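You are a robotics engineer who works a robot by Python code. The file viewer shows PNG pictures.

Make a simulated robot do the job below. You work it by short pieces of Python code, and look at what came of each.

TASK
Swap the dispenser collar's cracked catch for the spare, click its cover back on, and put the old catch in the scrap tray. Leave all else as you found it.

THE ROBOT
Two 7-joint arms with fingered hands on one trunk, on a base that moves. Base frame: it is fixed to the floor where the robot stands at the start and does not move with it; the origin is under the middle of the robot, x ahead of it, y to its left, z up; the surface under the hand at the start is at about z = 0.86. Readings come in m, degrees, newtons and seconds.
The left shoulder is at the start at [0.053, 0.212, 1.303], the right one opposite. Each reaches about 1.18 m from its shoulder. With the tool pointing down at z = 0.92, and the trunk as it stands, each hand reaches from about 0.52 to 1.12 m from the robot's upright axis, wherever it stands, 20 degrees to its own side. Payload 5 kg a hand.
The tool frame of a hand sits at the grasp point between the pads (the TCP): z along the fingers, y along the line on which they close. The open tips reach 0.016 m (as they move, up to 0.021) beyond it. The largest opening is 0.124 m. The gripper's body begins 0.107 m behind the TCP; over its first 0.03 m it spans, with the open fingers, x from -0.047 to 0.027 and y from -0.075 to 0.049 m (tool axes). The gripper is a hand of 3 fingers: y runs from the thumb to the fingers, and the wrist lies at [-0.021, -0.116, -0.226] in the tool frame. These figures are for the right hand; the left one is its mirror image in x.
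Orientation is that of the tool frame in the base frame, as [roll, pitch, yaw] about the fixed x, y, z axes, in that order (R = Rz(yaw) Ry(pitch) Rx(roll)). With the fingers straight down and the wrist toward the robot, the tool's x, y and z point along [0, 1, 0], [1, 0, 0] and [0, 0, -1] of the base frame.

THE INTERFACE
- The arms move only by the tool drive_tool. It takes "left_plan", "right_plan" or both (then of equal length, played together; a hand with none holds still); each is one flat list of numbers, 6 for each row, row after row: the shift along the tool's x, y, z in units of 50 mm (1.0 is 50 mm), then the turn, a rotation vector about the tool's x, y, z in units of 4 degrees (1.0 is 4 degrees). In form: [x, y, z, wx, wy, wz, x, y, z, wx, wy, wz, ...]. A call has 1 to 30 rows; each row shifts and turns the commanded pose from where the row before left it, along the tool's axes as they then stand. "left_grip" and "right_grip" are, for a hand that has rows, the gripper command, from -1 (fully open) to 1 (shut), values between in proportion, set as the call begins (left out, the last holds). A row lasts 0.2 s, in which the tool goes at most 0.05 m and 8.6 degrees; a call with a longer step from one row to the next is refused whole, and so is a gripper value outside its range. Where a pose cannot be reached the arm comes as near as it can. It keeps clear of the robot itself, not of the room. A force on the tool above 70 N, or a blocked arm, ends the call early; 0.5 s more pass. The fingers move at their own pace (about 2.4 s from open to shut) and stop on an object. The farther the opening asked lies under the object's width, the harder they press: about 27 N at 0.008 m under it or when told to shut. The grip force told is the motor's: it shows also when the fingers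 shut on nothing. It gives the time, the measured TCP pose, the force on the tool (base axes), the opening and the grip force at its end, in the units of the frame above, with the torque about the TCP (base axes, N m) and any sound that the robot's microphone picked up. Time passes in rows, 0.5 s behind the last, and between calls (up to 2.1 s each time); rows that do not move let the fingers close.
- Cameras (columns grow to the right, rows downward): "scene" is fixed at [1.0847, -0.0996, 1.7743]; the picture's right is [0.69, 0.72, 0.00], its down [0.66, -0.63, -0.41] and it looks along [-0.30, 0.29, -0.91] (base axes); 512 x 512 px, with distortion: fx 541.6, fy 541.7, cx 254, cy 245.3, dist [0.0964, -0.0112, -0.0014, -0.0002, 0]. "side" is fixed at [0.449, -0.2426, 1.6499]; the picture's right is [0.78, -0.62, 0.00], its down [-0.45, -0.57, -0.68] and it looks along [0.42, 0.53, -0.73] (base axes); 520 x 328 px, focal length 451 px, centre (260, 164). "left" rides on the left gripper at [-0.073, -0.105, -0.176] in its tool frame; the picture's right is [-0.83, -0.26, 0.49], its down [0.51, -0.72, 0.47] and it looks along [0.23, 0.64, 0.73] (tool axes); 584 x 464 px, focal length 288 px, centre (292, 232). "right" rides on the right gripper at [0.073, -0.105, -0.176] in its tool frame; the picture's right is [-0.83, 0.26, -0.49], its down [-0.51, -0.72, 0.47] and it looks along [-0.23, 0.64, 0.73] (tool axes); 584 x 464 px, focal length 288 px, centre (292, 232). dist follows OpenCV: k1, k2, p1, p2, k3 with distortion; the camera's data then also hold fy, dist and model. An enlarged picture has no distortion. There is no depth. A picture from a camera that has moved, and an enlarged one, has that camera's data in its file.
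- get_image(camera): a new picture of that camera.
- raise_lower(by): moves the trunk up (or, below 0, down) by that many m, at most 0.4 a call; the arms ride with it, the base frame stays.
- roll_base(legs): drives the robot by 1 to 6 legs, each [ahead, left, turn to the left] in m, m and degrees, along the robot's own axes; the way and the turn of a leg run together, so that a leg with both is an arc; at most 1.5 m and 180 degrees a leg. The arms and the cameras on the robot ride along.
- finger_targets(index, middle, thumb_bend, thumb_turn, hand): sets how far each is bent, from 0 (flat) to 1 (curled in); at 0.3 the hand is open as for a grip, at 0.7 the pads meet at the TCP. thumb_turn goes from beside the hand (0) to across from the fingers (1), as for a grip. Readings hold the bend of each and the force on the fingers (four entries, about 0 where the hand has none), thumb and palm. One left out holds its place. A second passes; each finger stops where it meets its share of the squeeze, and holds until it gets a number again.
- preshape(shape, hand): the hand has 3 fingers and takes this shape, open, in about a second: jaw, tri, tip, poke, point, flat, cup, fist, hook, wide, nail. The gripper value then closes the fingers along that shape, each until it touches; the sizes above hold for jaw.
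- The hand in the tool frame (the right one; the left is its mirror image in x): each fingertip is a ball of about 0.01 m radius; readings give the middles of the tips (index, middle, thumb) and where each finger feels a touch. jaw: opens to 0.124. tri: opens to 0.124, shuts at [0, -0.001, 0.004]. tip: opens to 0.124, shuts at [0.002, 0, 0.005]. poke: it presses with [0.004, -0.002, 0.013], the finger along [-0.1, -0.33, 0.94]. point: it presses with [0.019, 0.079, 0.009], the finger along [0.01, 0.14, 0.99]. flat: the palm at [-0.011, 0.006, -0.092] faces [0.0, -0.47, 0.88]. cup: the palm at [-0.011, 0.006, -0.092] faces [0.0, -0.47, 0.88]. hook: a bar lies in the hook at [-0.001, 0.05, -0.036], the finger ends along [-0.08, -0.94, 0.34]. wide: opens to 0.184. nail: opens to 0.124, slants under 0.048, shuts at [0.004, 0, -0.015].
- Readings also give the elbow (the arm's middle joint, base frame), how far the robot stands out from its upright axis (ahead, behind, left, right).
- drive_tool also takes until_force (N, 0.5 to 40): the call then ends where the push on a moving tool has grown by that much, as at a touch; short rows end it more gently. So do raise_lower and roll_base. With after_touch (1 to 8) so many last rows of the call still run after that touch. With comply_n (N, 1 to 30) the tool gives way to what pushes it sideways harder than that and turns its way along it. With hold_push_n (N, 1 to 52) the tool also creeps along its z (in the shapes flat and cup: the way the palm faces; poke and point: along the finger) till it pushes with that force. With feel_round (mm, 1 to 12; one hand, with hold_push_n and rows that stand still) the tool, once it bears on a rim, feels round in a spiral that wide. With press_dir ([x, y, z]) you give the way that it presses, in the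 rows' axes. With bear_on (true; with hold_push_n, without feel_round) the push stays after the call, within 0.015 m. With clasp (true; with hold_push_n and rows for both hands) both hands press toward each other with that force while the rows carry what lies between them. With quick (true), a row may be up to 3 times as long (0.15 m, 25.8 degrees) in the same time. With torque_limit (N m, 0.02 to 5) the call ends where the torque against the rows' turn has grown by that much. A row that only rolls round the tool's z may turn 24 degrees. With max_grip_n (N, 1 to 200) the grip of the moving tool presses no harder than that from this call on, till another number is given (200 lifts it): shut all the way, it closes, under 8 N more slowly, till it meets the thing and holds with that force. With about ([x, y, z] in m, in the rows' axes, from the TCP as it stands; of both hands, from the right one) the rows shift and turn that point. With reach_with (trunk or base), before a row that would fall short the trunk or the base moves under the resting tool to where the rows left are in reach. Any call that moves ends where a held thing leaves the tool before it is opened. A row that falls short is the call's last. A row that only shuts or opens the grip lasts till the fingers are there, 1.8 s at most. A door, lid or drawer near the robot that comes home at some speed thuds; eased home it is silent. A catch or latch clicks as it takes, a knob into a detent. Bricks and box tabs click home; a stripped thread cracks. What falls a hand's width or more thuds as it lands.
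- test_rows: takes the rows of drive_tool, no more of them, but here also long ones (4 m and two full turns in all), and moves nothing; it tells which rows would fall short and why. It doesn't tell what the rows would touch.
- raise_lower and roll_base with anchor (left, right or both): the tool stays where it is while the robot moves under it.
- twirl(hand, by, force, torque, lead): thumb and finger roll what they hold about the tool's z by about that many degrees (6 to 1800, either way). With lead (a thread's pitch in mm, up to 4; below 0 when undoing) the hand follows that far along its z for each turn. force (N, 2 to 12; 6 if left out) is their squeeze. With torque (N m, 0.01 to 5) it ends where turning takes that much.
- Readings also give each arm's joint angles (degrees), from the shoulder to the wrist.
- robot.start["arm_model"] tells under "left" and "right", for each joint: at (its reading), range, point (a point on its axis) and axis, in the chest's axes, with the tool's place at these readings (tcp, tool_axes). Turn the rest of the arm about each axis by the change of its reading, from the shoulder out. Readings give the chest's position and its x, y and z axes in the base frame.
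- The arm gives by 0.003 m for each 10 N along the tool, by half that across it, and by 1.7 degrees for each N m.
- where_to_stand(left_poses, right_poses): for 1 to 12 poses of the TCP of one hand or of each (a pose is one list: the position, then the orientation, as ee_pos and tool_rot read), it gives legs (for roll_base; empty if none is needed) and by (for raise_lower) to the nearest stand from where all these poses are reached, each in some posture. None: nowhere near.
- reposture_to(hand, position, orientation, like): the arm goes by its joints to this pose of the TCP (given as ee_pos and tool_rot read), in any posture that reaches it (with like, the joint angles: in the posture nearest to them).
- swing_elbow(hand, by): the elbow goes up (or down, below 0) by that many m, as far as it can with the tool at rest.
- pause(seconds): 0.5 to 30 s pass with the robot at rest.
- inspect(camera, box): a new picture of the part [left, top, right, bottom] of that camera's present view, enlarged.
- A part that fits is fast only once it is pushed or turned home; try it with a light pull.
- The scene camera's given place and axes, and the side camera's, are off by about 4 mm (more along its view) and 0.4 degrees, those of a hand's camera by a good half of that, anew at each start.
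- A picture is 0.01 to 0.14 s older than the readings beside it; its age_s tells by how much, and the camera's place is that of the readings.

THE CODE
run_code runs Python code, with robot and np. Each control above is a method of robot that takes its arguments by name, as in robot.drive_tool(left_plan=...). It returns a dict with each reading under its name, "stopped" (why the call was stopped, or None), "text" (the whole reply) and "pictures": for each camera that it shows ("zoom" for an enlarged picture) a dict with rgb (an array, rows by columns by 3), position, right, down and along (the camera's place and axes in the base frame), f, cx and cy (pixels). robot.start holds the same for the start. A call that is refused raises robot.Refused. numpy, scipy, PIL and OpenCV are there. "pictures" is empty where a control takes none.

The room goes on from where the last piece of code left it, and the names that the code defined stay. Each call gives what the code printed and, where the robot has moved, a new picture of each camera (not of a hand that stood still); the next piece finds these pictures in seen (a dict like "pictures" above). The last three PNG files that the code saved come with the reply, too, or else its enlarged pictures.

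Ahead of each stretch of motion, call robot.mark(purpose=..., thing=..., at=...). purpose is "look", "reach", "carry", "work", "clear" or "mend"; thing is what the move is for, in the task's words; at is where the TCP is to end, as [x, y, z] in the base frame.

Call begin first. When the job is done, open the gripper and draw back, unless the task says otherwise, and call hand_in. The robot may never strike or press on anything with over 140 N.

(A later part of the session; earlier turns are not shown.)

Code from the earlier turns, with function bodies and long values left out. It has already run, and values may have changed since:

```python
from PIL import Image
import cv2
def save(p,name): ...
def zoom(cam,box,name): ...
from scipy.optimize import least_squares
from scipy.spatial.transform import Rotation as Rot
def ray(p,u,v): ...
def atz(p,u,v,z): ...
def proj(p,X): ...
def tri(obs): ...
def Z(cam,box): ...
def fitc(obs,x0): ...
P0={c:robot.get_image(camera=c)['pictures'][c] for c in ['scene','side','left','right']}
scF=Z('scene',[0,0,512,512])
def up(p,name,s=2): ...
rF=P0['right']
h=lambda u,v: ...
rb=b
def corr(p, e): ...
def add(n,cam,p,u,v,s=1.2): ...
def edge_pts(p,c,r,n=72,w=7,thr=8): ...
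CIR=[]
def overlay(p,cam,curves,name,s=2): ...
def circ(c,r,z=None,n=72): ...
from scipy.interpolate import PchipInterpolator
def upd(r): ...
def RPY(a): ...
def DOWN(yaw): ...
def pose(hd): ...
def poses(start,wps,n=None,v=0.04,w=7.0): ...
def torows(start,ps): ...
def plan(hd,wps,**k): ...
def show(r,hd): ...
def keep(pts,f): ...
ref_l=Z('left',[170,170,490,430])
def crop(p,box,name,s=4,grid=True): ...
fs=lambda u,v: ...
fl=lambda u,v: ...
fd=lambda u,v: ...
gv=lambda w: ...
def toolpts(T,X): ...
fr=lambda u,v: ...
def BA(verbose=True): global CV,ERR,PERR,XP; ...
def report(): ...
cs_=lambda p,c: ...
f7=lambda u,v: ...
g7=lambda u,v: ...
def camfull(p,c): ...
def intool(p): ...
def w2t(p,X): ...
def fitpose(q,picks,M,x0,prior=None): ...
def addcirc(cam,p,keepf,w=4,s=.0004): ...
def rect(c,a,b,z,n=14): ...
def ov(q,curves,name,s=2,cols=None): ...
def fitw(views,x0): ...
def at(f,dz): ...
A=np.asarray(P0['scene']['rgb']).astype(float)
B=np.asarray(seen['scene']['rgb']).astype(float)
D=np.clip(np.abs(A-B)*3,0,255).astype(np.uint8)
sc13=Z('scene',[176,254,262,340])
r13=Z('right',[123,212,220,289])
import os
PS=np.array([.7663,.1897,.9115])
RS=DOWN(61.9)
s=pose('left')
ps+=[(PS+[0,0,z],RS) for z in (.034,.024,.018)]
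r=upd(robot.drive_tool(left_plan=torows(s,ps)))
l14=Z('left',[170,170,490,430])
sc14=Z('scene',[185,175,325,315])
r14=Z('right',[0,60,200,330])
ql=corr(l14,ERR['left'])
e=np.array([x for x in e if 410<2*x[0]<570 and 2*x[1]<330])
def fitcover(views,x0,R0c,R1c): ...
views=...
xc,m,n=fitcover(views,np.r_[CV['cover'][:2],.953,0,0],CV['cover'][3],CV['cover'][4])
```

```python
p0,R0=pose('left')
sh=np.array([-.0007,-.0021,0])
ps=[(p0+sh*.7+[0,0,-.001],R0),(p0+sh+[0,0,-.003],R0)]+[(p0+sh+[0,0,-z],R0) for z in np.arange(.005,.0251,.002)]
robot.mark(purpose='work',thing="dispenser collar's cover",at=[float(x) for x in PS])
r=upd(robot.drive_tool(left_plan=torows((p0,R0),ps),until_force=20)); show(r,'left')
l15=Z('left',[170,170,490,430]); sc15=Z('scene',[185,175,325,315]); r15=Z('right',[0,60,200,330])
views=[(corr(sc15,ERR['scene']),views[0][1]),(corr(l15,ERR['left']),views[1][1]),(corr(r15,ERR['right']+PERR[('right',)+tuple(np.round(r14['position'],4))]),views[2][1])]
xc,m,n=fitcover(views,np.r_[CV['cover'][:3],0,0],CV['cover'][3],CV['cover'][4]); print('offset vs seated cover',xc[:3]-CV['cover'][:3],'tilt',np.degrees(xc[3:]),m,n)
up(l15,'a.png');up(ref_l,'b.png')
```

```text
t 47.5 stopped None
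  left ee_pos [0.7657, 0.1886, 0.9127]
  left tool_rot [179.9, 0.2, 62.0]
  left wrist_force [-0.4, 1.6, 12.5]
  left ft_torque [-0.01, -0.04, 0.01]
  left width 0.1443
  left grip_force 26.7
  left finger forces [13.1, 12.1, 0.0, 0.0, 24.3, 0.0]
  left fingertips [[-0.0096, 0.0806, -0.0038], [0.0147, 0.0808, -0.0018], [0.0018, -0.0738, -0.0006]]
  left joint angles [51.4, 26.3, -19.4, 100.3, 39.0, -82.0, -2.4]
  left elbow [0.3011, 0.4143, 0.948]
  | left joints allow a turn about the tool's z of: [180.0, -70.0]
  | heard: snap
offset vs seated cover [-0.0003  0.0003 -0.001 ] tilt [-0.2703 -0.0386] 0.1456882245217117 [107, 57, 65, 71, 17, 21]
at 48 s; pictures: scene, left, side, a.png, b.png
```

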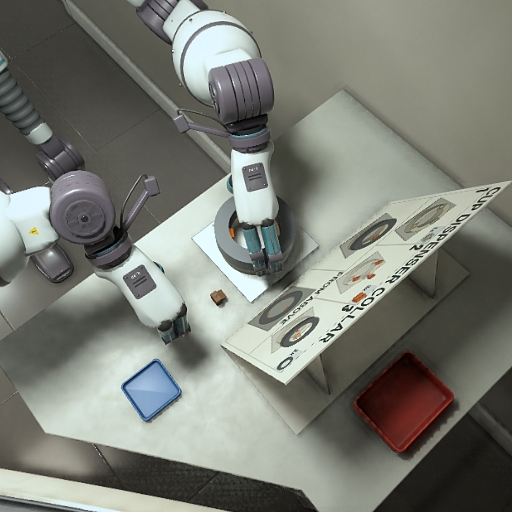

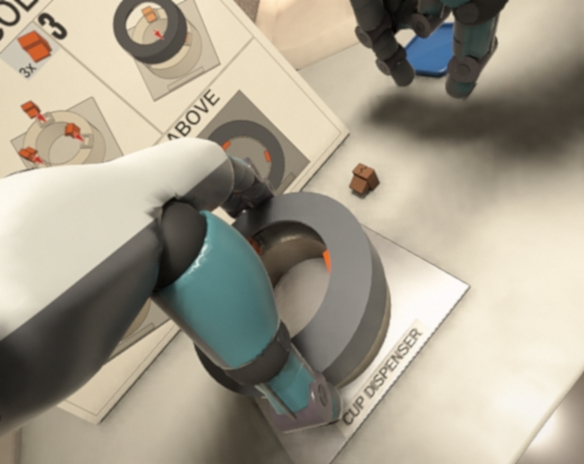

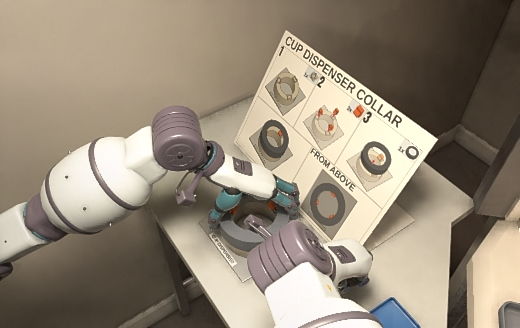

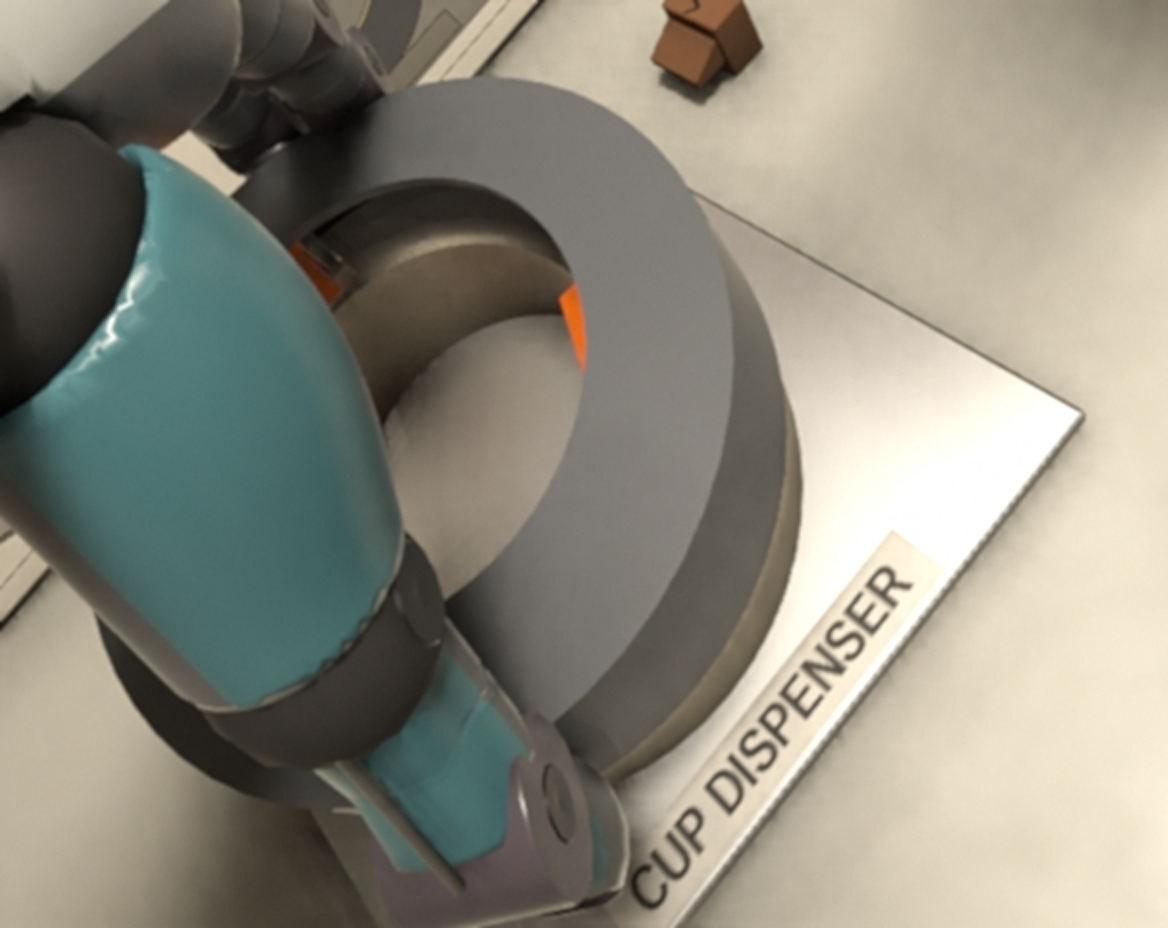

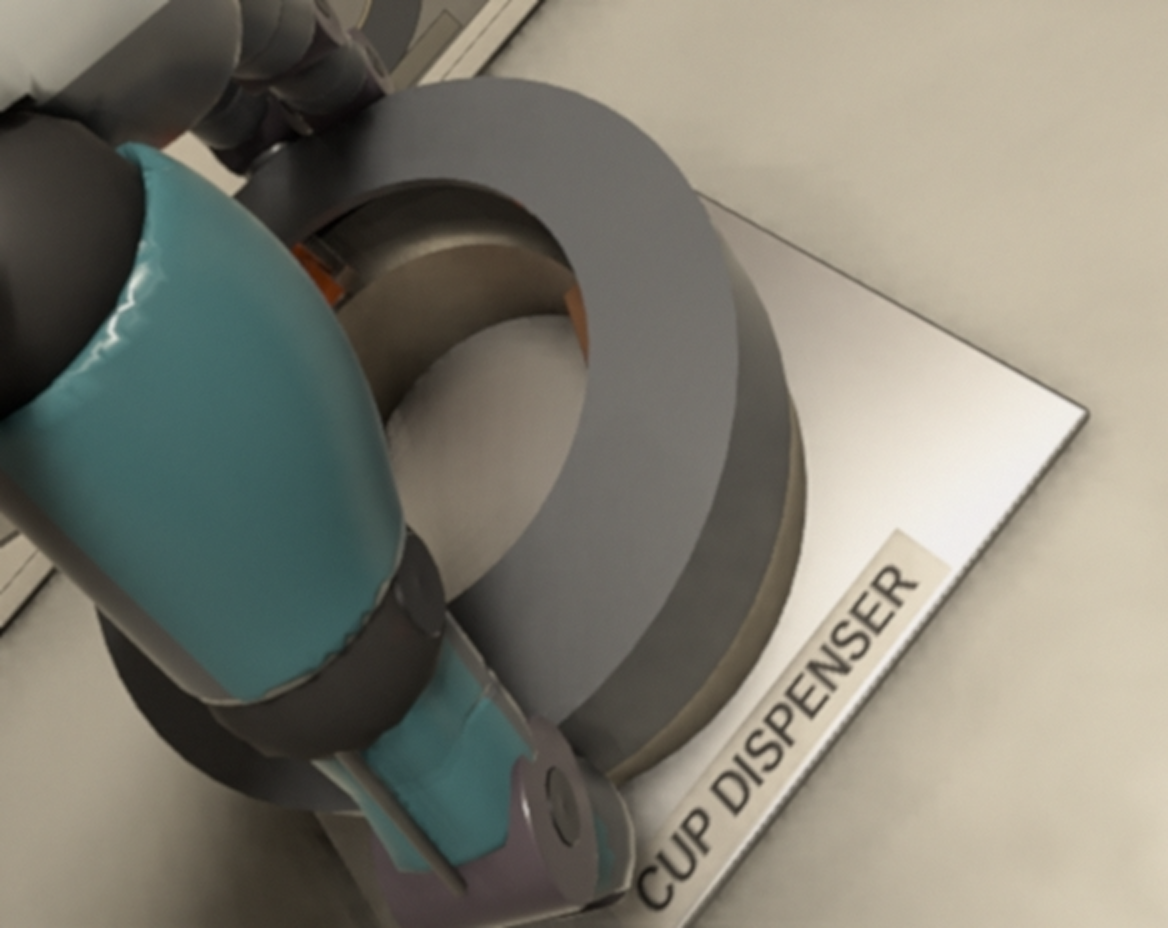

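```python
r=upd(robot.drive_tool(left_plan=[0,0,-.05,0,0,0]*3+[0,0,-.025,0,0,0]+[0]*12)); show(r,'left')
```

```text
t 49.1 stopped None
  left ee_pos [0.766, 0.1891, 0.9123]
  left tool_rot [179.9, 0.1, 61.9]
  left wrist_force [-1.1, 1.1, -3.0]
  left ft_torque [-0.09, -0.16, -0.14]
  left width 0.1444
  left grip_force 26.9
  left finger forces [12.6, 12.1, 0.1, 0.0, 24.9, 0.0]
  left fingertips [[-0.0096, 0.0806, -0.0038], [0.0147, 0.0808, -0.0018], [0.0005, -0.0736, -0.0007]]
  left joint angles [51.5, 26.4, -19.3, 100.5, 39.2, -82.3, -2.4]
  left elbow [0.3015, 0.4141, 0.9487]
  | left joints allow a turn about the tool's z of: [180.0, -70.0]
at 49 s; pictures: scene, side
```

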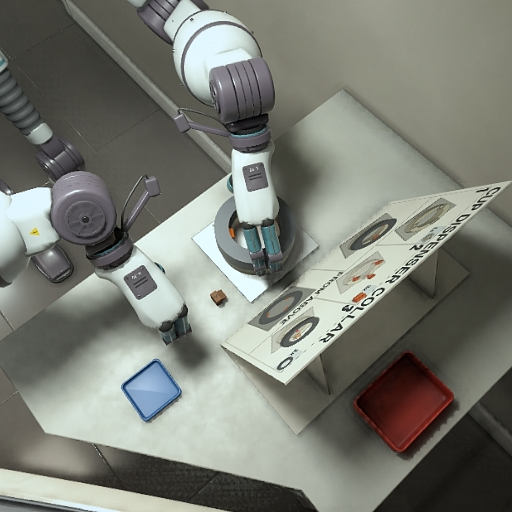

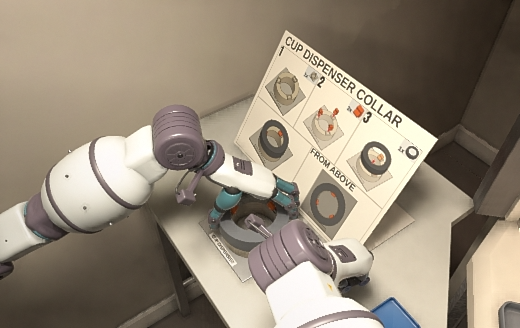

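```python
rp2=Z('right',[290,0,450,170]); up(rp2,'a.png')
sp2=Z('side',[420,0,520,240]); 
sc16=Z('scene',[270,230,500,460]); up(sc16,'b.png')
up(sp2,'c.png',3)
```

```text
at 49 s; pictures: a.png, b.png, c.png
```

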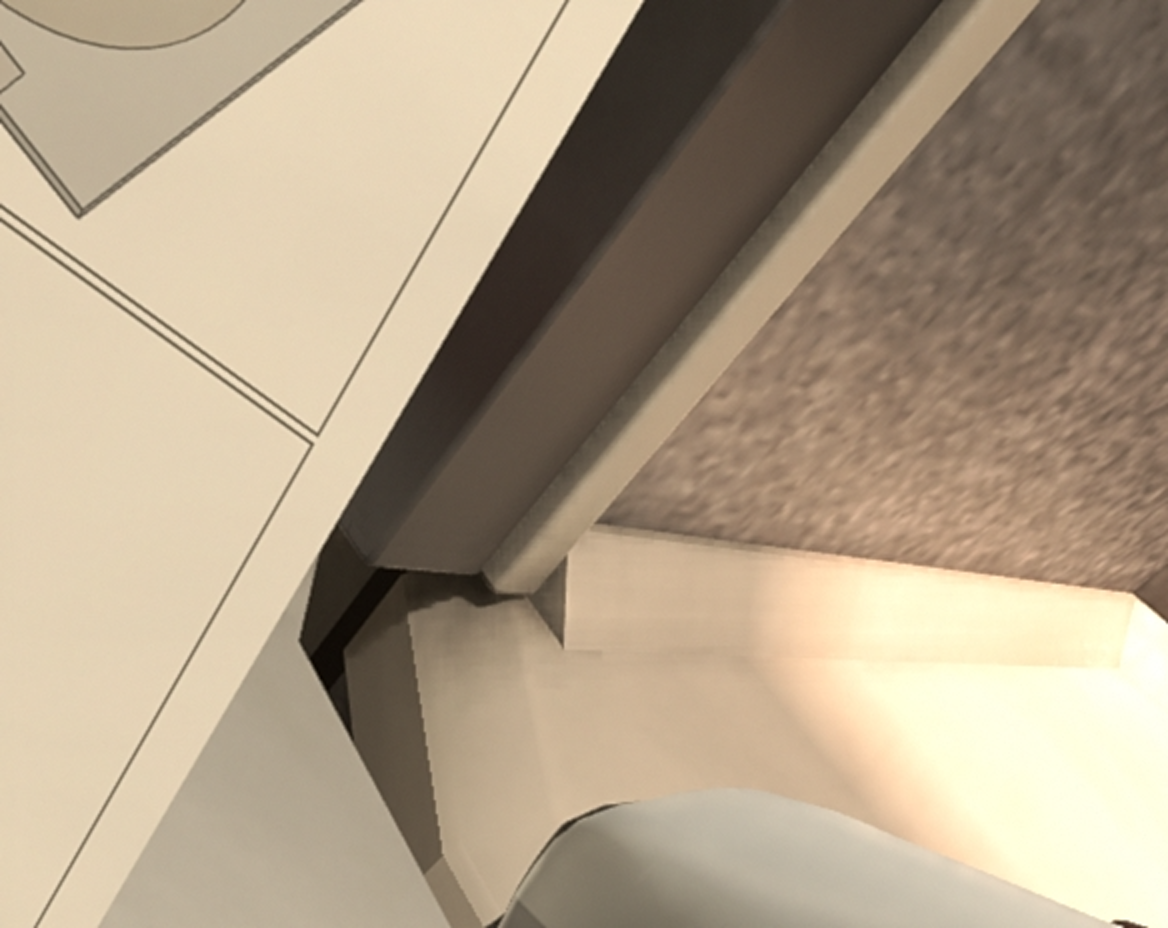

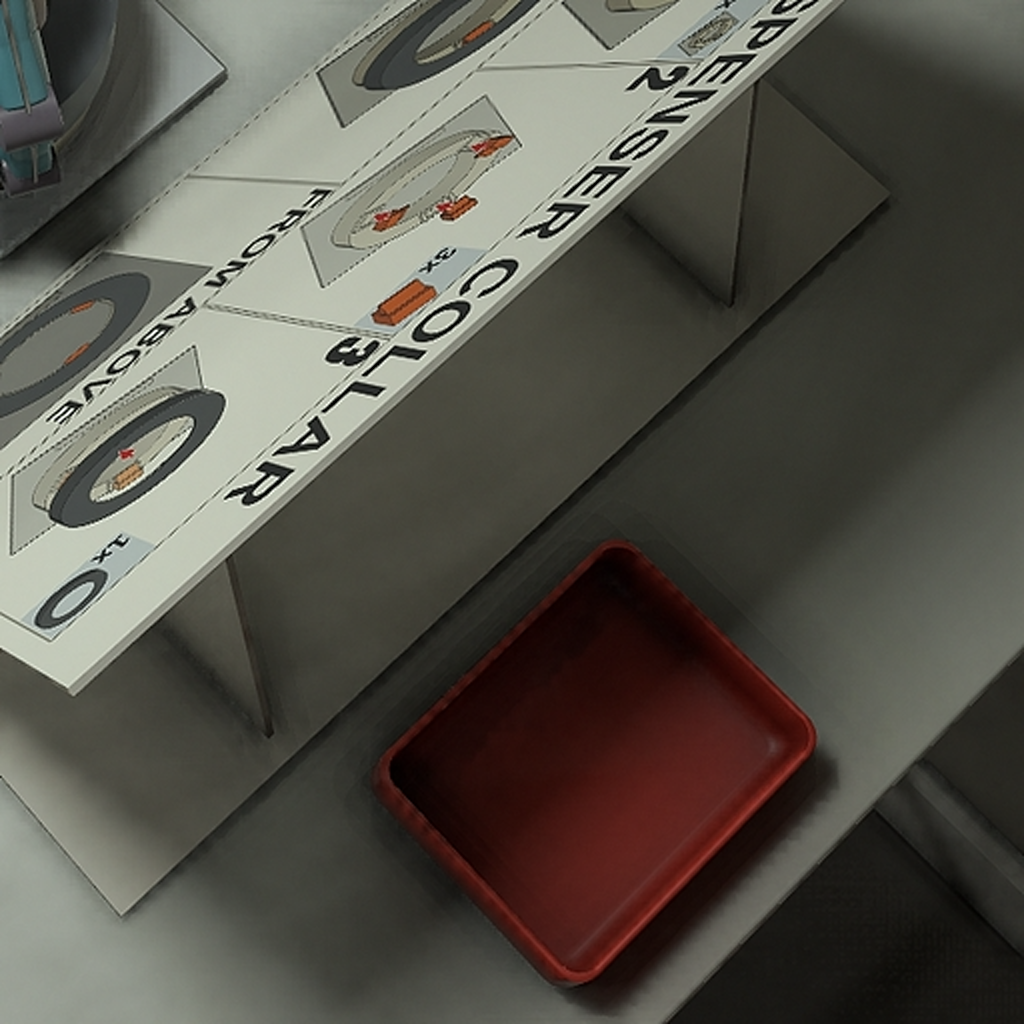

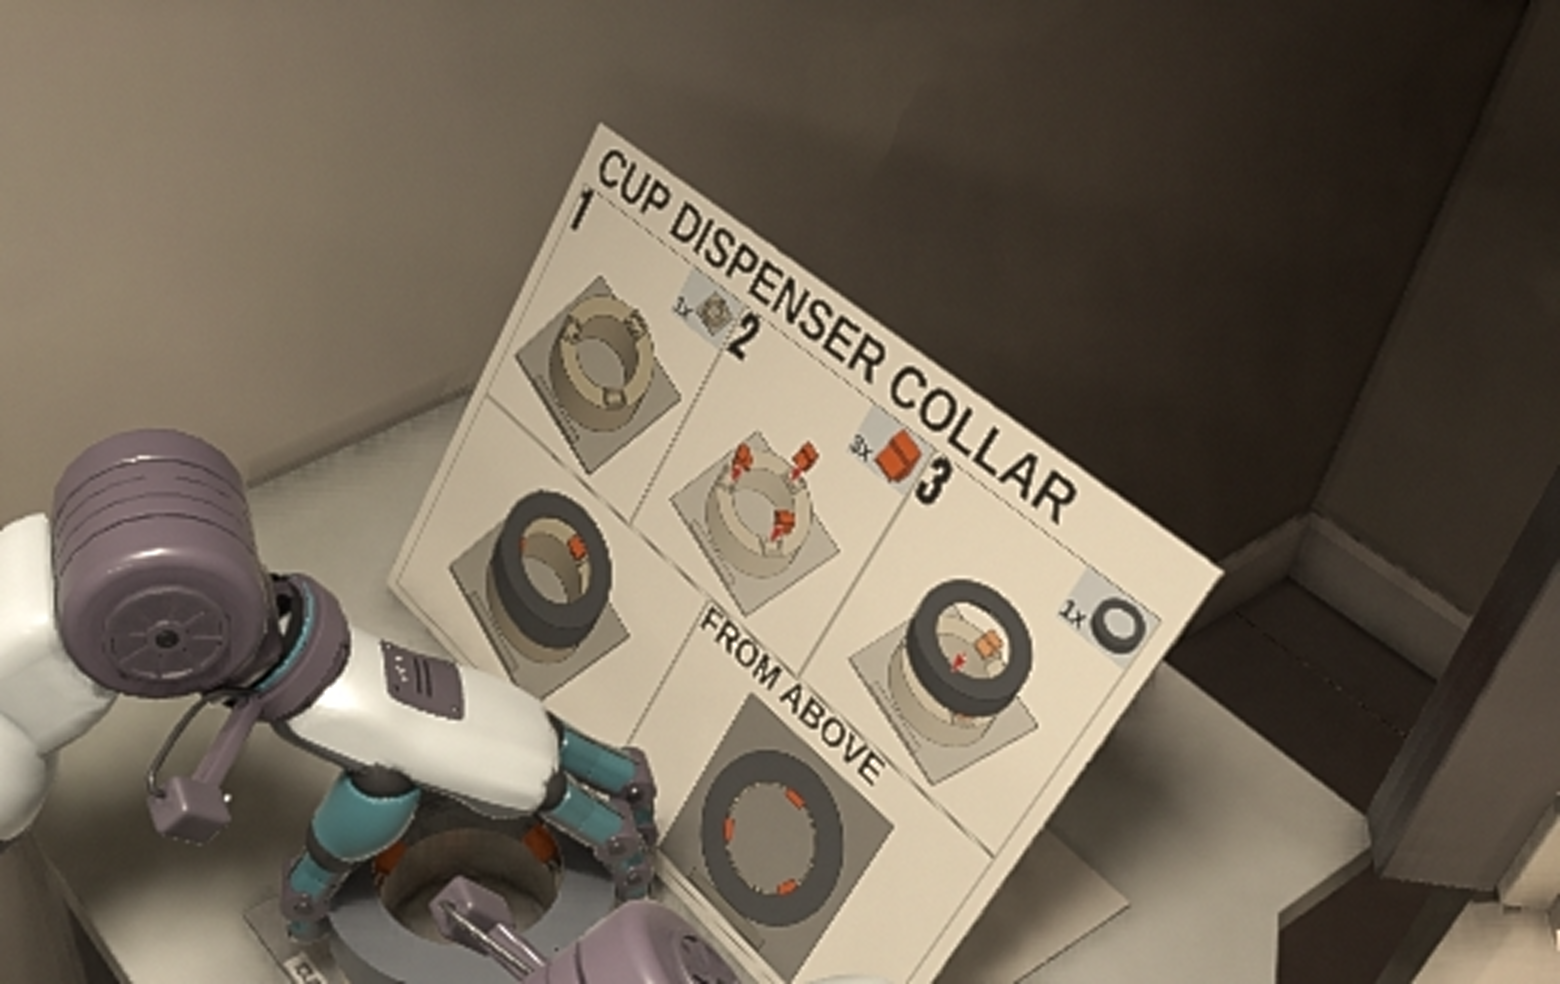

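```python
R2,S2,RB=corr(rp2,ERR['right']),corr(sp2,ERR['side']),corr(rb,ERR['right'])
for n,a,b,c in [('front',(372,567),(1378,878),(176,291)),('left',(338,527),(1366,820),None),('right',(482,573),(1494,888),(218,293)),('trim',(497,592),(1503,905),(222,301)),('notch',(301,640),(1279,914),(139,311)),('splashL',(567,648),None,(240,319))]:
    ob=[(R2,a[0]/2,a[1]/2)]+([(S2,b[0]/3,b[1]/3)] if b else [])+([(RB,*c)] if c else [])
    print(n,tri(ob))
print('splash far',atz(R2,1120/2,668/2,.85))
S16=corr(sc16,ERR['scene'])
for z in (.89,):
    for uv in [(615,536),(372,770),(585,988),(820,737)]: print('rim',z,atz(S16,uv[0]/2,uv[1]/2,z))
for uv in [(618,585),(778,745),(575,955)]: print('floor',atz(S16,uv[0]/2,uv[1]/2,.865))
for uv in [(268,737),(732,305),(122,916),(890,195)]: print('strut/foot',atz(S16,uv[0]/2,uv[1]/2,.865))
for uv in [(1024,645),(663,1024)]: print('table far edge',atz(S16,uv[0]/2,uv[1]/2,.863))
SF=corr(scF,ERR['scene'])
for uv in [(0,680),(95,864),(600,980),(692,172),(0,930),(460,1022)]: print('table',atz(SF,*h(*uv),0.863))
for uv in [(115,560),(210,488),(40,490),(135,420)]: print('feet',atz(SF,*h(*uv),0.02))
ob13=[(corr(sc13,ERR['scene']),{'A':(405,484),'B':(469,435),'C':(546,534),'D':(482,579),'tn':(534,422),'tf':(605,511)},1),(camfull(r13,'right'),{'A':(700,586),'B':(524,500),'C':(672,258),'D':(838,346),'tf':(476,267),'tn':(334,484),'tnb':(325,498),'bot':(464,635)},1)]
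xold,f=fitw(ob13,np.array([.8,.06,.884,0,0,30.])); print(xold,f.round(1),'yaw',56.8+xold[5])
```

```text
front (array([ 1.1733, -0.0699,  0.8652]), [0.0009, 0.0008, 0.0014])
left (array([ 1.1894, -0.0508,  0.8685]), [0.009, 0.009])
right (array([ 1.2127, -0.1121,  0.867 ]), [0.0022, 0.0013, 0.0019])
trim (array([ 1.2089, -0.1203,  0.8648]), [0.0008, 0.001, 0.0014])
notch (array([ 1.1157, -0.0497,  0.8614]), [0.0004, 0.0004, 0.0007])
splashL (array([ 1.2013, -0.15  ,  0.8648]), [0.0, 0.0])
splash far [ 1.6381 -0.6189  0.85  ]
rim 0.89 [1.0942 0.2237 0.89  ]
rim 0.89 [1.0874 0.0972 0.89  ]
rim 0.89 [1.186  0.0947 0.89  ]
rim 0.89 [1.1907 0.2192 0.89  ]
floor [1.1071 0.2191 0.865 ]
floor [1.1849 0.215  0.865 ]
floor [1.1795 0.1062 0.865 ]
strut/foot [1.0532 0.0844 0.865 ]
strut/foot [1.0683 0.3373 0.865 ]
strut/foot [1.059  0.0014 0.865 ]
strut/foot [1.0836 0.4193 0.865 ]
table far edge [1.2264 0.3097 0.863 ]
table far edge [1.2157 0.1109 0.863 ]
table [ 0.5974 -0.2468  0.863 ]
table [ 0.7773 -0.2761  0.863 ]
table [ 1.1151 -0.05    0.863 ]
table [0.6459 0.5794 0.863 ]
table [ 0.7658 -0.3577  0.863 ]
table [ 1.062  -0.1458  0.863 ]
feet [ 0.1121 -0.1226  0.02  ]
feet [0.1187 0.0774 0.02  ]
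feet [-0.0892 -0.1392  0.02  ]
feet [-0.085  0.064  0.02 ]
[ 0.8042  0.063   0.8826 -0.5663 -0.0989 27.2965] [ 0.6 -1.2  0.3  0.7  0.1  0.3  0.9  0.3  0.8 -0.2  1.3 -0.9  0.5  0.5
 -0.7 -0.2  2.9  0.8  0.9 -0.4 -1.2 -0.2 -1.4 -0.1 -2.1  0.4  2.4  0.3] yaw 84.0964770766412
at 49 s; pictures: none, as the robot has not moved
```

```python
from scipy.optimize import minimize
def seg(a,b,r0,r1,n): return [(np.array(a)+(np.array(b)-np.array(a))*t,r0+(r1-r0)*t) for t in np.linspace(0,1,n)]
WT=np.array([-.021,-.116,-.226])
HS=[(WT,.062)]+seg(WT+np.array([0,.602,.799])*.06,[-.008,-.035,-.135],.042,.036,3)+seg([-.006,-.02,-.125],[-.004,.022,-.088],.036,.033,3)
HS+=seg([.005,.035,-.07],[.004,.045,-.04],.016,.016,2)+seg([.004,.04,-.03],[.002,.024,.004],.014,.011,3)+seg([-.02,.035,-.07],[-.02,.03,-.04],.016,.016,2)
HS+=seg([0,-.04,-.1],[0,-.042,-.055],.027,.02,3)+seg([0,-.04,-.04],[0,-.024,.003],.016,.011,4)+seg([.02,-.085,-.185],[.073,-.105,-.176],.02,.026,3)+[(np.array([.06,-.125,-.2]),.015),(np.array([.004,0,.012]),.012)]
HP=np.array([p for p,_ in HS]);HR=np.array([r_ for _,r_ in HS])
def boxd(X,c,Rm,hs):
    q=np.abs((X-c)@Rm)-hs; return np.linalg.norm(np.maximum(q,0),axis=1)+np.minimum(q.max(1),0)
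b0,b1,b2=np.array([.8688,.0131,.8652]),np.array([1.018,.0036,1.1278]),np.array([1.0399,.4186,1.1281])
eu=(b1-b0);Lu=np.linalg.norm(eu);eu/=Lu;ev=b2-b1;Lv=np.linalg.norm(ev);ev-=eu*(ev@eu);ev/=np.linalg.norm(ev);en=np.cross(eu,ev)
Rz=lambda a:Rot.from_euler('z',a,degrees=True).as_matrix()
OB={'board':(b0+eu*Lu/2+ev*Lv/2,np.stack([eu,ev,en],1),np.array([Lu/2,Lv/2,.004])),
 'strut':(np.array([1.0,.087,.97]),Rz(-3),np.array([.053,.003,.11])),
 'post':(np.array([1.217,-.069,1.3]),Rz(-47),np.array([.031,.031,.6])),
 'part':(np.array([1.21,-.12,1.3])+Rz(-47)@np.array([.4,.02,0]),Rz(-47),np.array([.4,.025,.6])),
 'collar':(np.array([.7716,.1905,.9]),Rz(0),np.array([.07,.07,.035])),
 'table':(np.array([1.0,0,.763]),Rz(0),np.array([.4,.8,.1]))}
TC=np.array([1.1396,.1587,.877])
for nm,c,hs in [('rimS',[0,-.0635,0],[.052,.003,.016]),('rimN',[0,.0635,0],[.052,.003,.016]),('rimW',[-.05,0,0],[.003,.066,.016]),('rimE',[.05,0,0],[.003,.066,.016])]:
    OB[nm]=(TC+Rz(-2.6)@np.array(c),Rz(-2.6),np.array(hs))
def elbow(S,W,phi):
    d=W-S;L=np.linalg.norm(d);u=d/L;L=min(L,.92);a=(.48**2-.443**2+L*L)/(2*L);hh=np.sqrt(max(.48**2-a*a,0))
    dn=np.array([0,0,-1.])+u*u[2];dn/=np.linalg.norm(dn);out=np.cross(dn,u)
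    if out[1]>0: out=-out
    return S+u*a+hh*(dn*np.cos(phi)+out*np.sin(phi))
def clear(p,R,S,phis=(35,65,95),E=None):
    X=[p+R.apply(HP)];rr=[HR];W=p+R.apply(WT)
    for e in ([elbow(S,W,np.radians(f)) for f in phis] if E is None else [E]):
        t=np.linspace(.08,1,14)[:,None];X.append(W+(e-W)*t);rr.append(np.interp(t[:,0],[0,.2,.4,1],[.048,.052,.07,.072]))
    X=np.concatenate(X);rr=np.concatenate(rr)
    return {k:float((boxd(X,*v)-rr).min()) for k,v in OB.items()}
S0=np.array([.054,-.211,1.303])
for (pp,yy,el) in [([.7855,-.0218,.8815],82,[0.4559,-0.4141,1.1481]),([.8412,-.123,.884],82,[0.4389,-0.4603,1.1634]),([.7854,-.0226,.9137],81,[0.4663,-0.4199,1.1815])]:
    W=np.array(pp)+DOWN(yy).apply(WT); print('swivel',min(range(0,140),key=lambda f:np.linalg.norm(elbow(S0,W,np.radians(f))-el)))
def ORI(yaw,lean,side): return DOWN(yaw)*Rot.from_euler('xy',[-lean,side],degrees=True)
print(ORI(180,20,0).apply([0,0,1]))
for dx in (.2,.25,.3):
    S=S0+[dx,-.03,0]
    def cost(x):
        p=x[:3]/100;R=ORI(*x[3:]);c=clear(p,R,S)
        big=np.array([c[k] for k in('board','strut','post','part')]); rim=min(c[k] for k in c if k.startswith('rim'))
        W=p+R.apply(WT)
        return np.exp(-big/.02).sum()+50*max(0,.012-rim)+50*max(0,.004-c['table'])+30*max(0,p[2]-.893)+20*max(0,np.linalg.norm(W-S)-.87)+20*max(0,np.linalg.norm(p[:2]-TC[:2])-.015)+.00002*(x[4]**2+x[5]**2)
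    s=min((minimize(cost,[114,15.5,89,y0,20,0],method='Nelder-Mead',options=dict(maxfev=1500,initial_simplex=np.array([114,15.5,89,y0,20,0])+np.vstack([np.zeros(6),np.diag([1,1,.5,10,8,8])]))) for y0 in(150,175)),key=lambda s:s.fun)
    x=s.x;print(dx,x.round(1),round(s.fun,3),{k:round(v,3) for k,v in clear(x[:3]/100,ORI(*x[3:]),S).items()},x[:3]/100+ORI(*x[3:]).apply(WT))
```

```text
swivel 80
swivel 83
swivel 84
[ 0.      0.342  -0.9397]
0.2 [114.8  16.8  89.4 153.6  30.6  -3.6] 1.267 {'board': 0.02, 'strut': 0.016, 'post': 0.054, 'part': 0.109, 'collar': 0.156, 'table': 0.005, 'rimS': 0.009, 'rimN': 0.019, 'rimW': 0.018, 'rimE': 0.023} [ 1.0635 -0.03    1.03  ]
0.25 [114.7  17.2  89.4 161.5  28.2  -5.8] 0.736 {'board': 0.032, 'strut': 0.026, 'post': 0.032, 'part': 0.09, 'collar': 0.175, 'table': 0.006, 'rimS': 0.012, 'rimN': 0.015, 'rimW': 0.025, 'rimE': 0.026} [ 1.0871 -0.0287  1.0397]
0.3 [114.8  17.1  89.3 165.7  26.   -9.7] 0.689 {'board': 0.037, 'strut': 0.027, 'post': 0.028, 'part': 0.088, 'collar': 0.181, 'table': 0.006, 'rimS': 0.012, 'rimN': 0.014, 'rimW': 0.028, 'rimE': 0.027} [ 1.0935 -0.025   1.0466]
at 49 s; pictures: none, as the robot has not moved
```

```python
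DB=np.array([.27,-.05,0]); S=S0+DB
xe=np.array([114.6,17.0,89.3,164,26,-8]); 
def interp(Wp,n=4):
    Wp=np.array(Wp);t=np.arange(len(Wp));return PchipInterpolator(t,Wp)(np.linspace(0,len(Wp)-1,n*(len(Wp)-1)+1))
W0=np.array([[101,-9,95,128,15,0],[107,-2,95,146,24,-3],[112,6,94,158,28,-6],[114.3,14,93,164,27,-8]],float)
BIG=('board','strut','post','part')
def pcost(v):
    Wp=np.vstack([v.reshape(-1,6),xe]);Q=interp(Wp,3);c=0
    for x in Q[:-2]:
        cl=clear(x[:3]/100,ORI(*x[3:]),S,phis=(55,95)); rim=min(cl[k] for k in cl if k.startswith('rim'))
        c+=sum(np.exp(-cl[k]/.015) for k in BIG)+np.exp(-rim/.007)+np.exp(-cl['table']/.012)
    d=np.diff(Wp,axis=0)*[1,1,1,.25,.25,.25]
    return c+.003*(d**2).sum()+.02*((Wp[0,0]-102)**2)+.0002*(Wp[0,3]-125)**2
s=minimize(pcost,W0.ravel(),method='L-BFGS-B',options=dict(maxiter=60,eps=.02)); WP=np.vstack([s.x.reshape(-1,6),xe]); print(WP.round(1))
for x in interp(WP,3):
    cl=clear(x[:3]/100,ORI(*x[3:]),S,phis=(45,70,100)); print(x.round(1),{k:round(cl[k],3) for k in BIG+('table',)},round(min(cl[k] for k in cl if k.startswith('rim')),3))
x=WP[0]
for f in np.linspace(0,1,6):
    cl=clear(x[:3]/100-DB*(1-f),ORI(*x[3:]),S0+DB*f); print('base',f,{k:round(cl[k],3) for k in BIG+('collar',)})
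print('elbow',[elbow(S,x[:3]/100+ORI(*x[3:]).apply(WT),np.radians(83)) for x in WP], 'pre',elbow(S0,WP[0,:3]/100-DB+ORI(*WP[0,3:]).apply(WT),np.radians(83)))
RF=corr(rF,ERR['right']); print('counter seen to',atz(RF,583,463,.87),atz(RF,370,463,.87),atz(RF,470,425,.88))
print('grasp',clear(np.array([.8042,.062,.882]),DOWN(81),S0))
```

```text
[[102.5  -5.8  95.8 133.1  37.8  11.2]
 [105.5  -4.4  95.8 140.9  39.2   9.3]
 [108.6  -0.6  95.4 146.2  41.5   4.6]
 [112.1   4.4  95.3 153.1  41.5   0.9]
 [114.6  17.   89.3 164.   26.   -8. ]]
[102.5  -5.8  95.8 133.1  37.8  11.2] {'board': 0.076, 'strut': 0.114, 'post': 0.114, 'part': 0.152, 'table': 0.026} 0.153
[103.5  -5.5  95.8 136.   38.2  10.8] {'board': 0.078, 'strut': 0.111, 'post': 0.103, 'part': 0.143, 'table': 0.026} 0.148
[104.5  -5.   95.8 138.6  38.7  10.2] {'board': 0.077, 'strut': 0.105, 'post': 0.092, 'part': 0.135, 'table': 0.027} 0.14
[105.5  -4.4  95.8 140.9  39.2   9.3] {'board': 0.077, 'strut': 0.099, 'post': 0.082, 'part': 0.129, 'table': 0.027} 0.132
[106.5  -3.4  95.7 142.7  40.1   8. ] {'board': 0.074, 'strut': 0.091, 'post': 0.074, 'part': 0.124, 'table': 0.028} 0.121
[107.5  -2.1  95.5 144.4  41.1   6.2] {'board': 0.071, 'strut': 0.08, 'post': 0.069, 'part': 0.123, 'table': 0.029} 0.107
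[108.6  -0.6  95.4 146.2  41.5   4.6] {'board': 0.069, 'strut': 0.071, 'post': 0.067, 'part': 0.123, 'table': 0.034} 0.093
[109.8   0.8  95.4 148.3  41.5   3.4] {'board': 0.072, 'strut': 0.066, 'post': 0.064, 'part': 0.118, 'table': 0.041} 0.081
[111.    2.4  95.4 150.5  41.5   2.3] {'board': 0.074, 'strut': 0.062, 'post': 0.06, 'part': 0.112, 'table': 0.049} 0.068
[112.1   4.4  95.3 153.1  41.5   0.9] {'board': 0.076, 'strut': 0.059, 'post': 0.057, 'part': 0.102, 'table': 0.057} 0.053
[113.    7.5  94.4 156.2  39.2  -1.3] {'board': 0.056, 'strut': 0.044, 'post': 0.051, 'part': 0.091, 'table': 0.053} 0.031
[113.9  11.8  92.2 159.9  33.5  -4.4] {'board': 0.028, 'strut': 0.032, 'post': 0.041, 'part': 0.074, 'table': 0.032} 0.002
[114.6  17.   89.3 164.   26.   -8. ] {'board': 0.032, 'strut': 0.025, 'post': 0.032, 'part': 0.09, 'table': 0.006} 0.012
base 0.0 {'board': 0.122, 'strut': 0.183, 'post': 0.385, 'part': 0.426, 'collar': 0.108}
base 0.2 {'board': 0.076, 'strut': 0.141, 'post': 0.33, 'part': 0.371, 'collar': 0.118}
base 0.4 {'board': 0.035, 'strut': 0.11, 'post': 0.276, 'part': 0.316, 'collar': 0.13}
base 0.6000000000000001 {'board': 0.021, 'strut': 0.1, 'post': 0.221, 'part': 0.262, 'collar': 0.156}
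base 0.8 {'board': 0.041, 'strut': 0.107, 'post': 0.167, 'part': 0.207, 'collar': 0.194}
base 1.0 {'board': 0.076, 'strut': 0.114, 'post': 0.114, 'part': 0.152, 'collar': 0.239}
elbow [array([ 0.6229, -0.5952,  1.1316]), array([ 0.6463, -0.5735,  1.133 ]), array([ 0.6793, -0.5341,  1.131 ]), array([ 0.7196, -0.4758,  1.1365]), array([ 0.774 , -0.3198,  1.1466])] pre [ 0.3529 -0.5452  1.1316]
counter seen to [ 0.8183 -1.1006  0.87  ] [ 0.6493 -0.4535  0.87  ] [ 0.7695 -0.6823  0.88  ]
grasp {'board': 0.0271301103555818, 'strut': 0.08554254107745109, 'post': 0.3316963119745962, 'part': 0.3849252886164818, 'collar': 0.031968251764129804, 'table': -0.005000000000000022, 'rimS': 0.22381953461711918, 'rimN': 0.2762616836908673, 'rimW': 0.22294352894027553, 'rimE': 0.3210379047456878}
at 49 s; pictures: none, as the robot has not moved
```

```python
def lcam(p,R):
    return dict(position=p+R.apply([-.073,-.105,-.176]),right=R.apply([-.83,-.26,.49]),down=R.apply([.51,-.72,.47]),along=R.apply([.23,.64,.73]),f=288.5,cx=292,cy=232)
zone=np.array([[.65,-.45,.87],[.55,-.52,.87],[.45,-.59,.87],[.62,-.6,.9],[.55,-.65,.9],[.6,-.55,1.05]])
for yaw,lean,side in [(42,12,0),(42,20,0),(45,15,15),(45,15,-15),(50,20,-20)]:
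    R=ORI(yaw,lean,side);p=np.array([.56,.25,1.11])
    print(yaw,lean,side,proj(lcam(p,R),zone).round().tolist(),'wrist',p+R.apply([.021,-.116,-.226]))
```

```text
42 12 0 [[443.0, 83.0], [496.0, 52.0], [555.0, 17.0], [466.0, 35.0], [502.0, 12.0], [459.0, -28.0]] wrist [0.4682 0.3833 1.3069]
42 20 0 [[458.0, 115.0], [511.0, 85.0], [570.0, 52.0], [480.0, 71.0], [516.0, 50.0], [470.0, 14.0]] wrist [0.4509 0.4025 1.2827]
45 15 15 [[475.0, 25.0], [537.0, -32.0], [615.0, -103.0], [496.0, -40.0], [539.0, -83.0], [470.0, -109.0]] wrist [0.4193 0.3505 1.2973]
45 15 -15 [[446.0, 143.0], [497.0, 129.0], [551.0, 114.0], [474.0, 107.0], [508.0, 97.0], [482.0, 51.0]] wrist [0.4882 0.4194 1.2864]
50 20 -20 [[475.0, 177.0], [531.0, 170.0], [592.0, 161.0], [509.0, 145.0], [546.0, 139.0], [523.0, 90.0]] wrist [0.4679 0.4301 1.2651]
at 49 s; pictures: none, as the robot has not moved
```

```python
LP=(np.array([.53,.235,1.10]),ORI(42,14,-8))
p0,R0=pose('left')
wps=[(p0+[0,0,.05],R0),(np.array([.69,.215,1.04]),ORI(56,4,-2)),LP]
print(robot.test_rows(left_plan=plan('left',wps))['text'])
robot.mark(purpose='clear',thing="dispenser collar's cover",at=[float(x) for x in LP[0]])
r=upd(robot.drive_tool(left_plan=[0]*6,left_grip=-1)); print(r['left_width'],r['left_wrist_force'])
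r=upd(robot.drive_tool(left_plan=plan('left',wps,v=.038))); show(r,'left'); print(r['stands out'])
l17=Z('left',[344,0,584,190]); up(l17,'a.png')
sc17=Z('scene',[185,175,325,315]); up(sc17,'b.png')
```

```text
every row is in reach
left fingertips at the last pose, as now bent (base frame): [[0.578, 0.173, 1.126], [0.596, 0.188, 1.12], [0.481, 0.287, 1.085]]
0.1842 [0.0, 0.6, -0.4]
t 53.6 stopped None
  left ee_pos [0.5284, 0.2346, 1.1003]
  left tool_rot [165.6, 7.9, 42.2]
  left wrist_force [-0.1, 0.0, -0.2]
  left ft_torque [0.03, -0.04, 0.01]
  left width 0.1843
  left grip_force 0.1
  left finger forces [0.1, 0.1, 0.1, 0.1, 0.0, 0.1]
  left fingertips [[-0.0092, 0.101, -0.0192], [0.0147, 0.1022, -0.018], [0.0001, -0.1036, -0.0195]]
  left joint angles [36.5, 35.6, 10.9, 132.7, 77.1, -94.3, -5.1]
  left elbow [0.192, 0.4962, 0.9428]
  | left joints allow a turn about the tool's z of: [190.0, -50.0]
[0.846, 0.26, 0.586, 0.496]
at 54 s; pictures: scene, left, side, a.png, b.png
```

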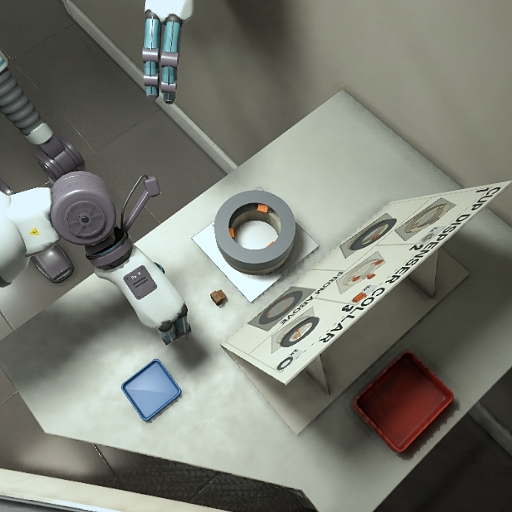

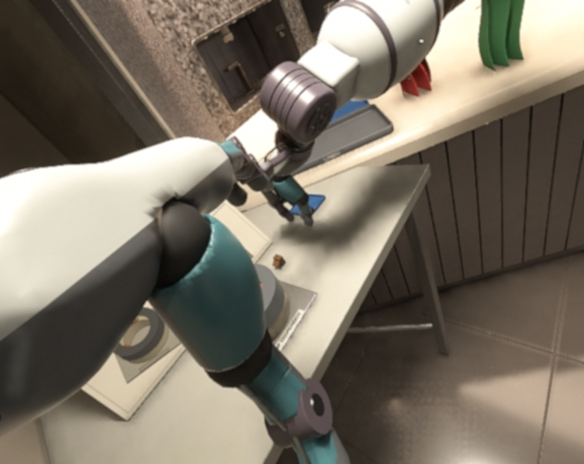

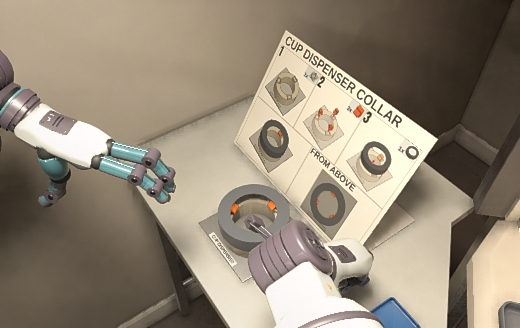

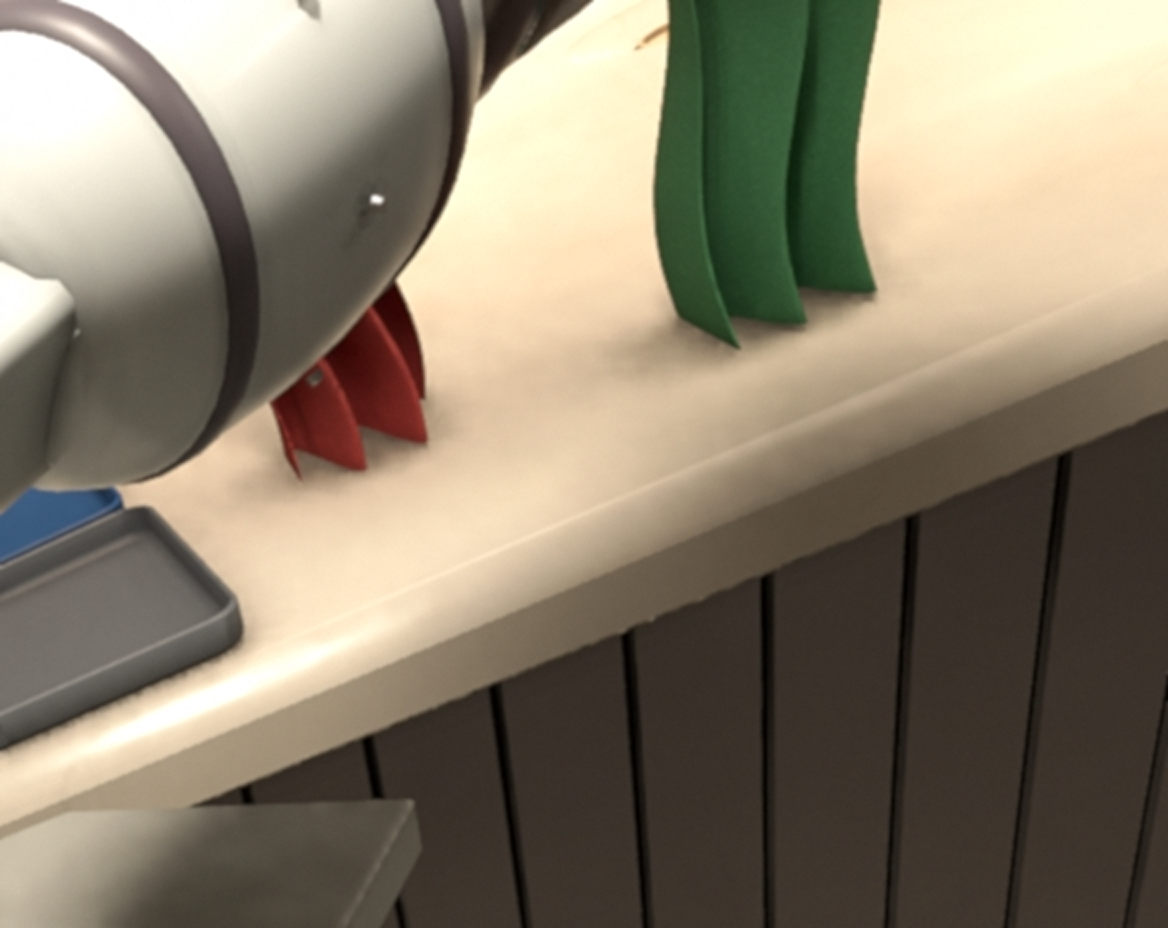

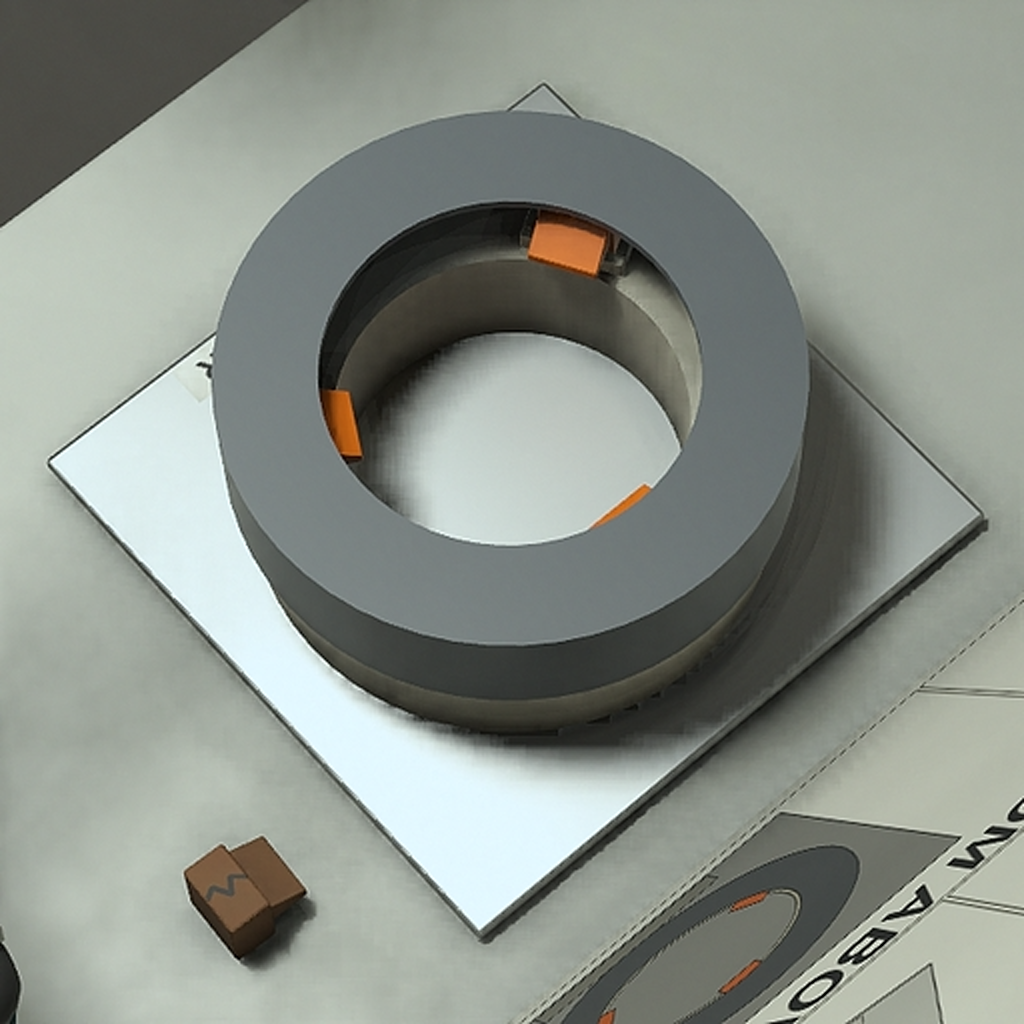

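```python
L17=corr(l17,ERR['left'])
for n,uv in [('green',(738,348)),('green',(805,323)),('green',(876,292)),('green',(678,316)),('red',(300,478)),('red',(365,468)),('red',(427,442)),('red',(425,398)),('edge',(0,835)),('edge',(600,570)),('edge',(1168,335)),('table corner',(413,801)),('greytray',(238,610))]:
    print(n,atz(L17,uv[0]/2,uv[1]/2,.863))
for uv in [(900,845),(897,897)]: print('red in start pic',atz(RF,uv[0]/2,uv[1]/2,.863))
print(tri([(RF,450,422.5),(L17,150,239)]),tri([(RF,448.5,448.5),(L17,182.5,234)]))
LF=corr(seen['left'],ERR['left']); print('table leg',atz(LF,446,353,0))
g=atz(L17,805/2,323/2,.863)
for z in (.9,1.0,1.1,1.2): print(z,2*proj(L17,[g[0],g[1],z]))
```

```text
green [ 0.5307 -0.6978  0.863 ]
green [ 0.5012 -0.7112  0.863 ]
green [ 0.4714 -0.7314  0.863 ]
green [ 0.5707 -0.7694  0.863 ]
red [ 0.766  -0.6508  0.863 ]
red [ 0.7223 -0.644   0.863 ]
red [ 0.6896 -0.6633  0.863 ]
red [ 0.7092 -0.7366  0.863 ]
edge [ 0.8092 -0.2603  0.863 ]
edge [ 0.5564 -0.4575  0.863 ]
edge [ 0.3551 -0.5973  0.863 ]
table corner [ 0.5959 -0.2663  0.863 ]
greytray [ 0.7494 -0.478   0.863 ]
red in start pic [ 0.7629 -0.6481  0.863 ]
red in start pic [ 0.7185 -0.6387  0.863 ]
(array([ 0.7621, -0.643 ,  0.8665]), [0.0008, 0.0008]) (array([ 0.7173, -0.6311,  0.8685]), [0.0005, 0.0005])
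table leg [ 0.6449 -0.2259  0.    ]
0.9 [[805.5457 253.8646]]
1.0 [[807.1823  46.5358]]
1.1 [[ 809.1035 -196.8451]]
1.2 [[ 811.3906 -486.5772]]
at 54 s; pictures: none, as the robot has not moved
```

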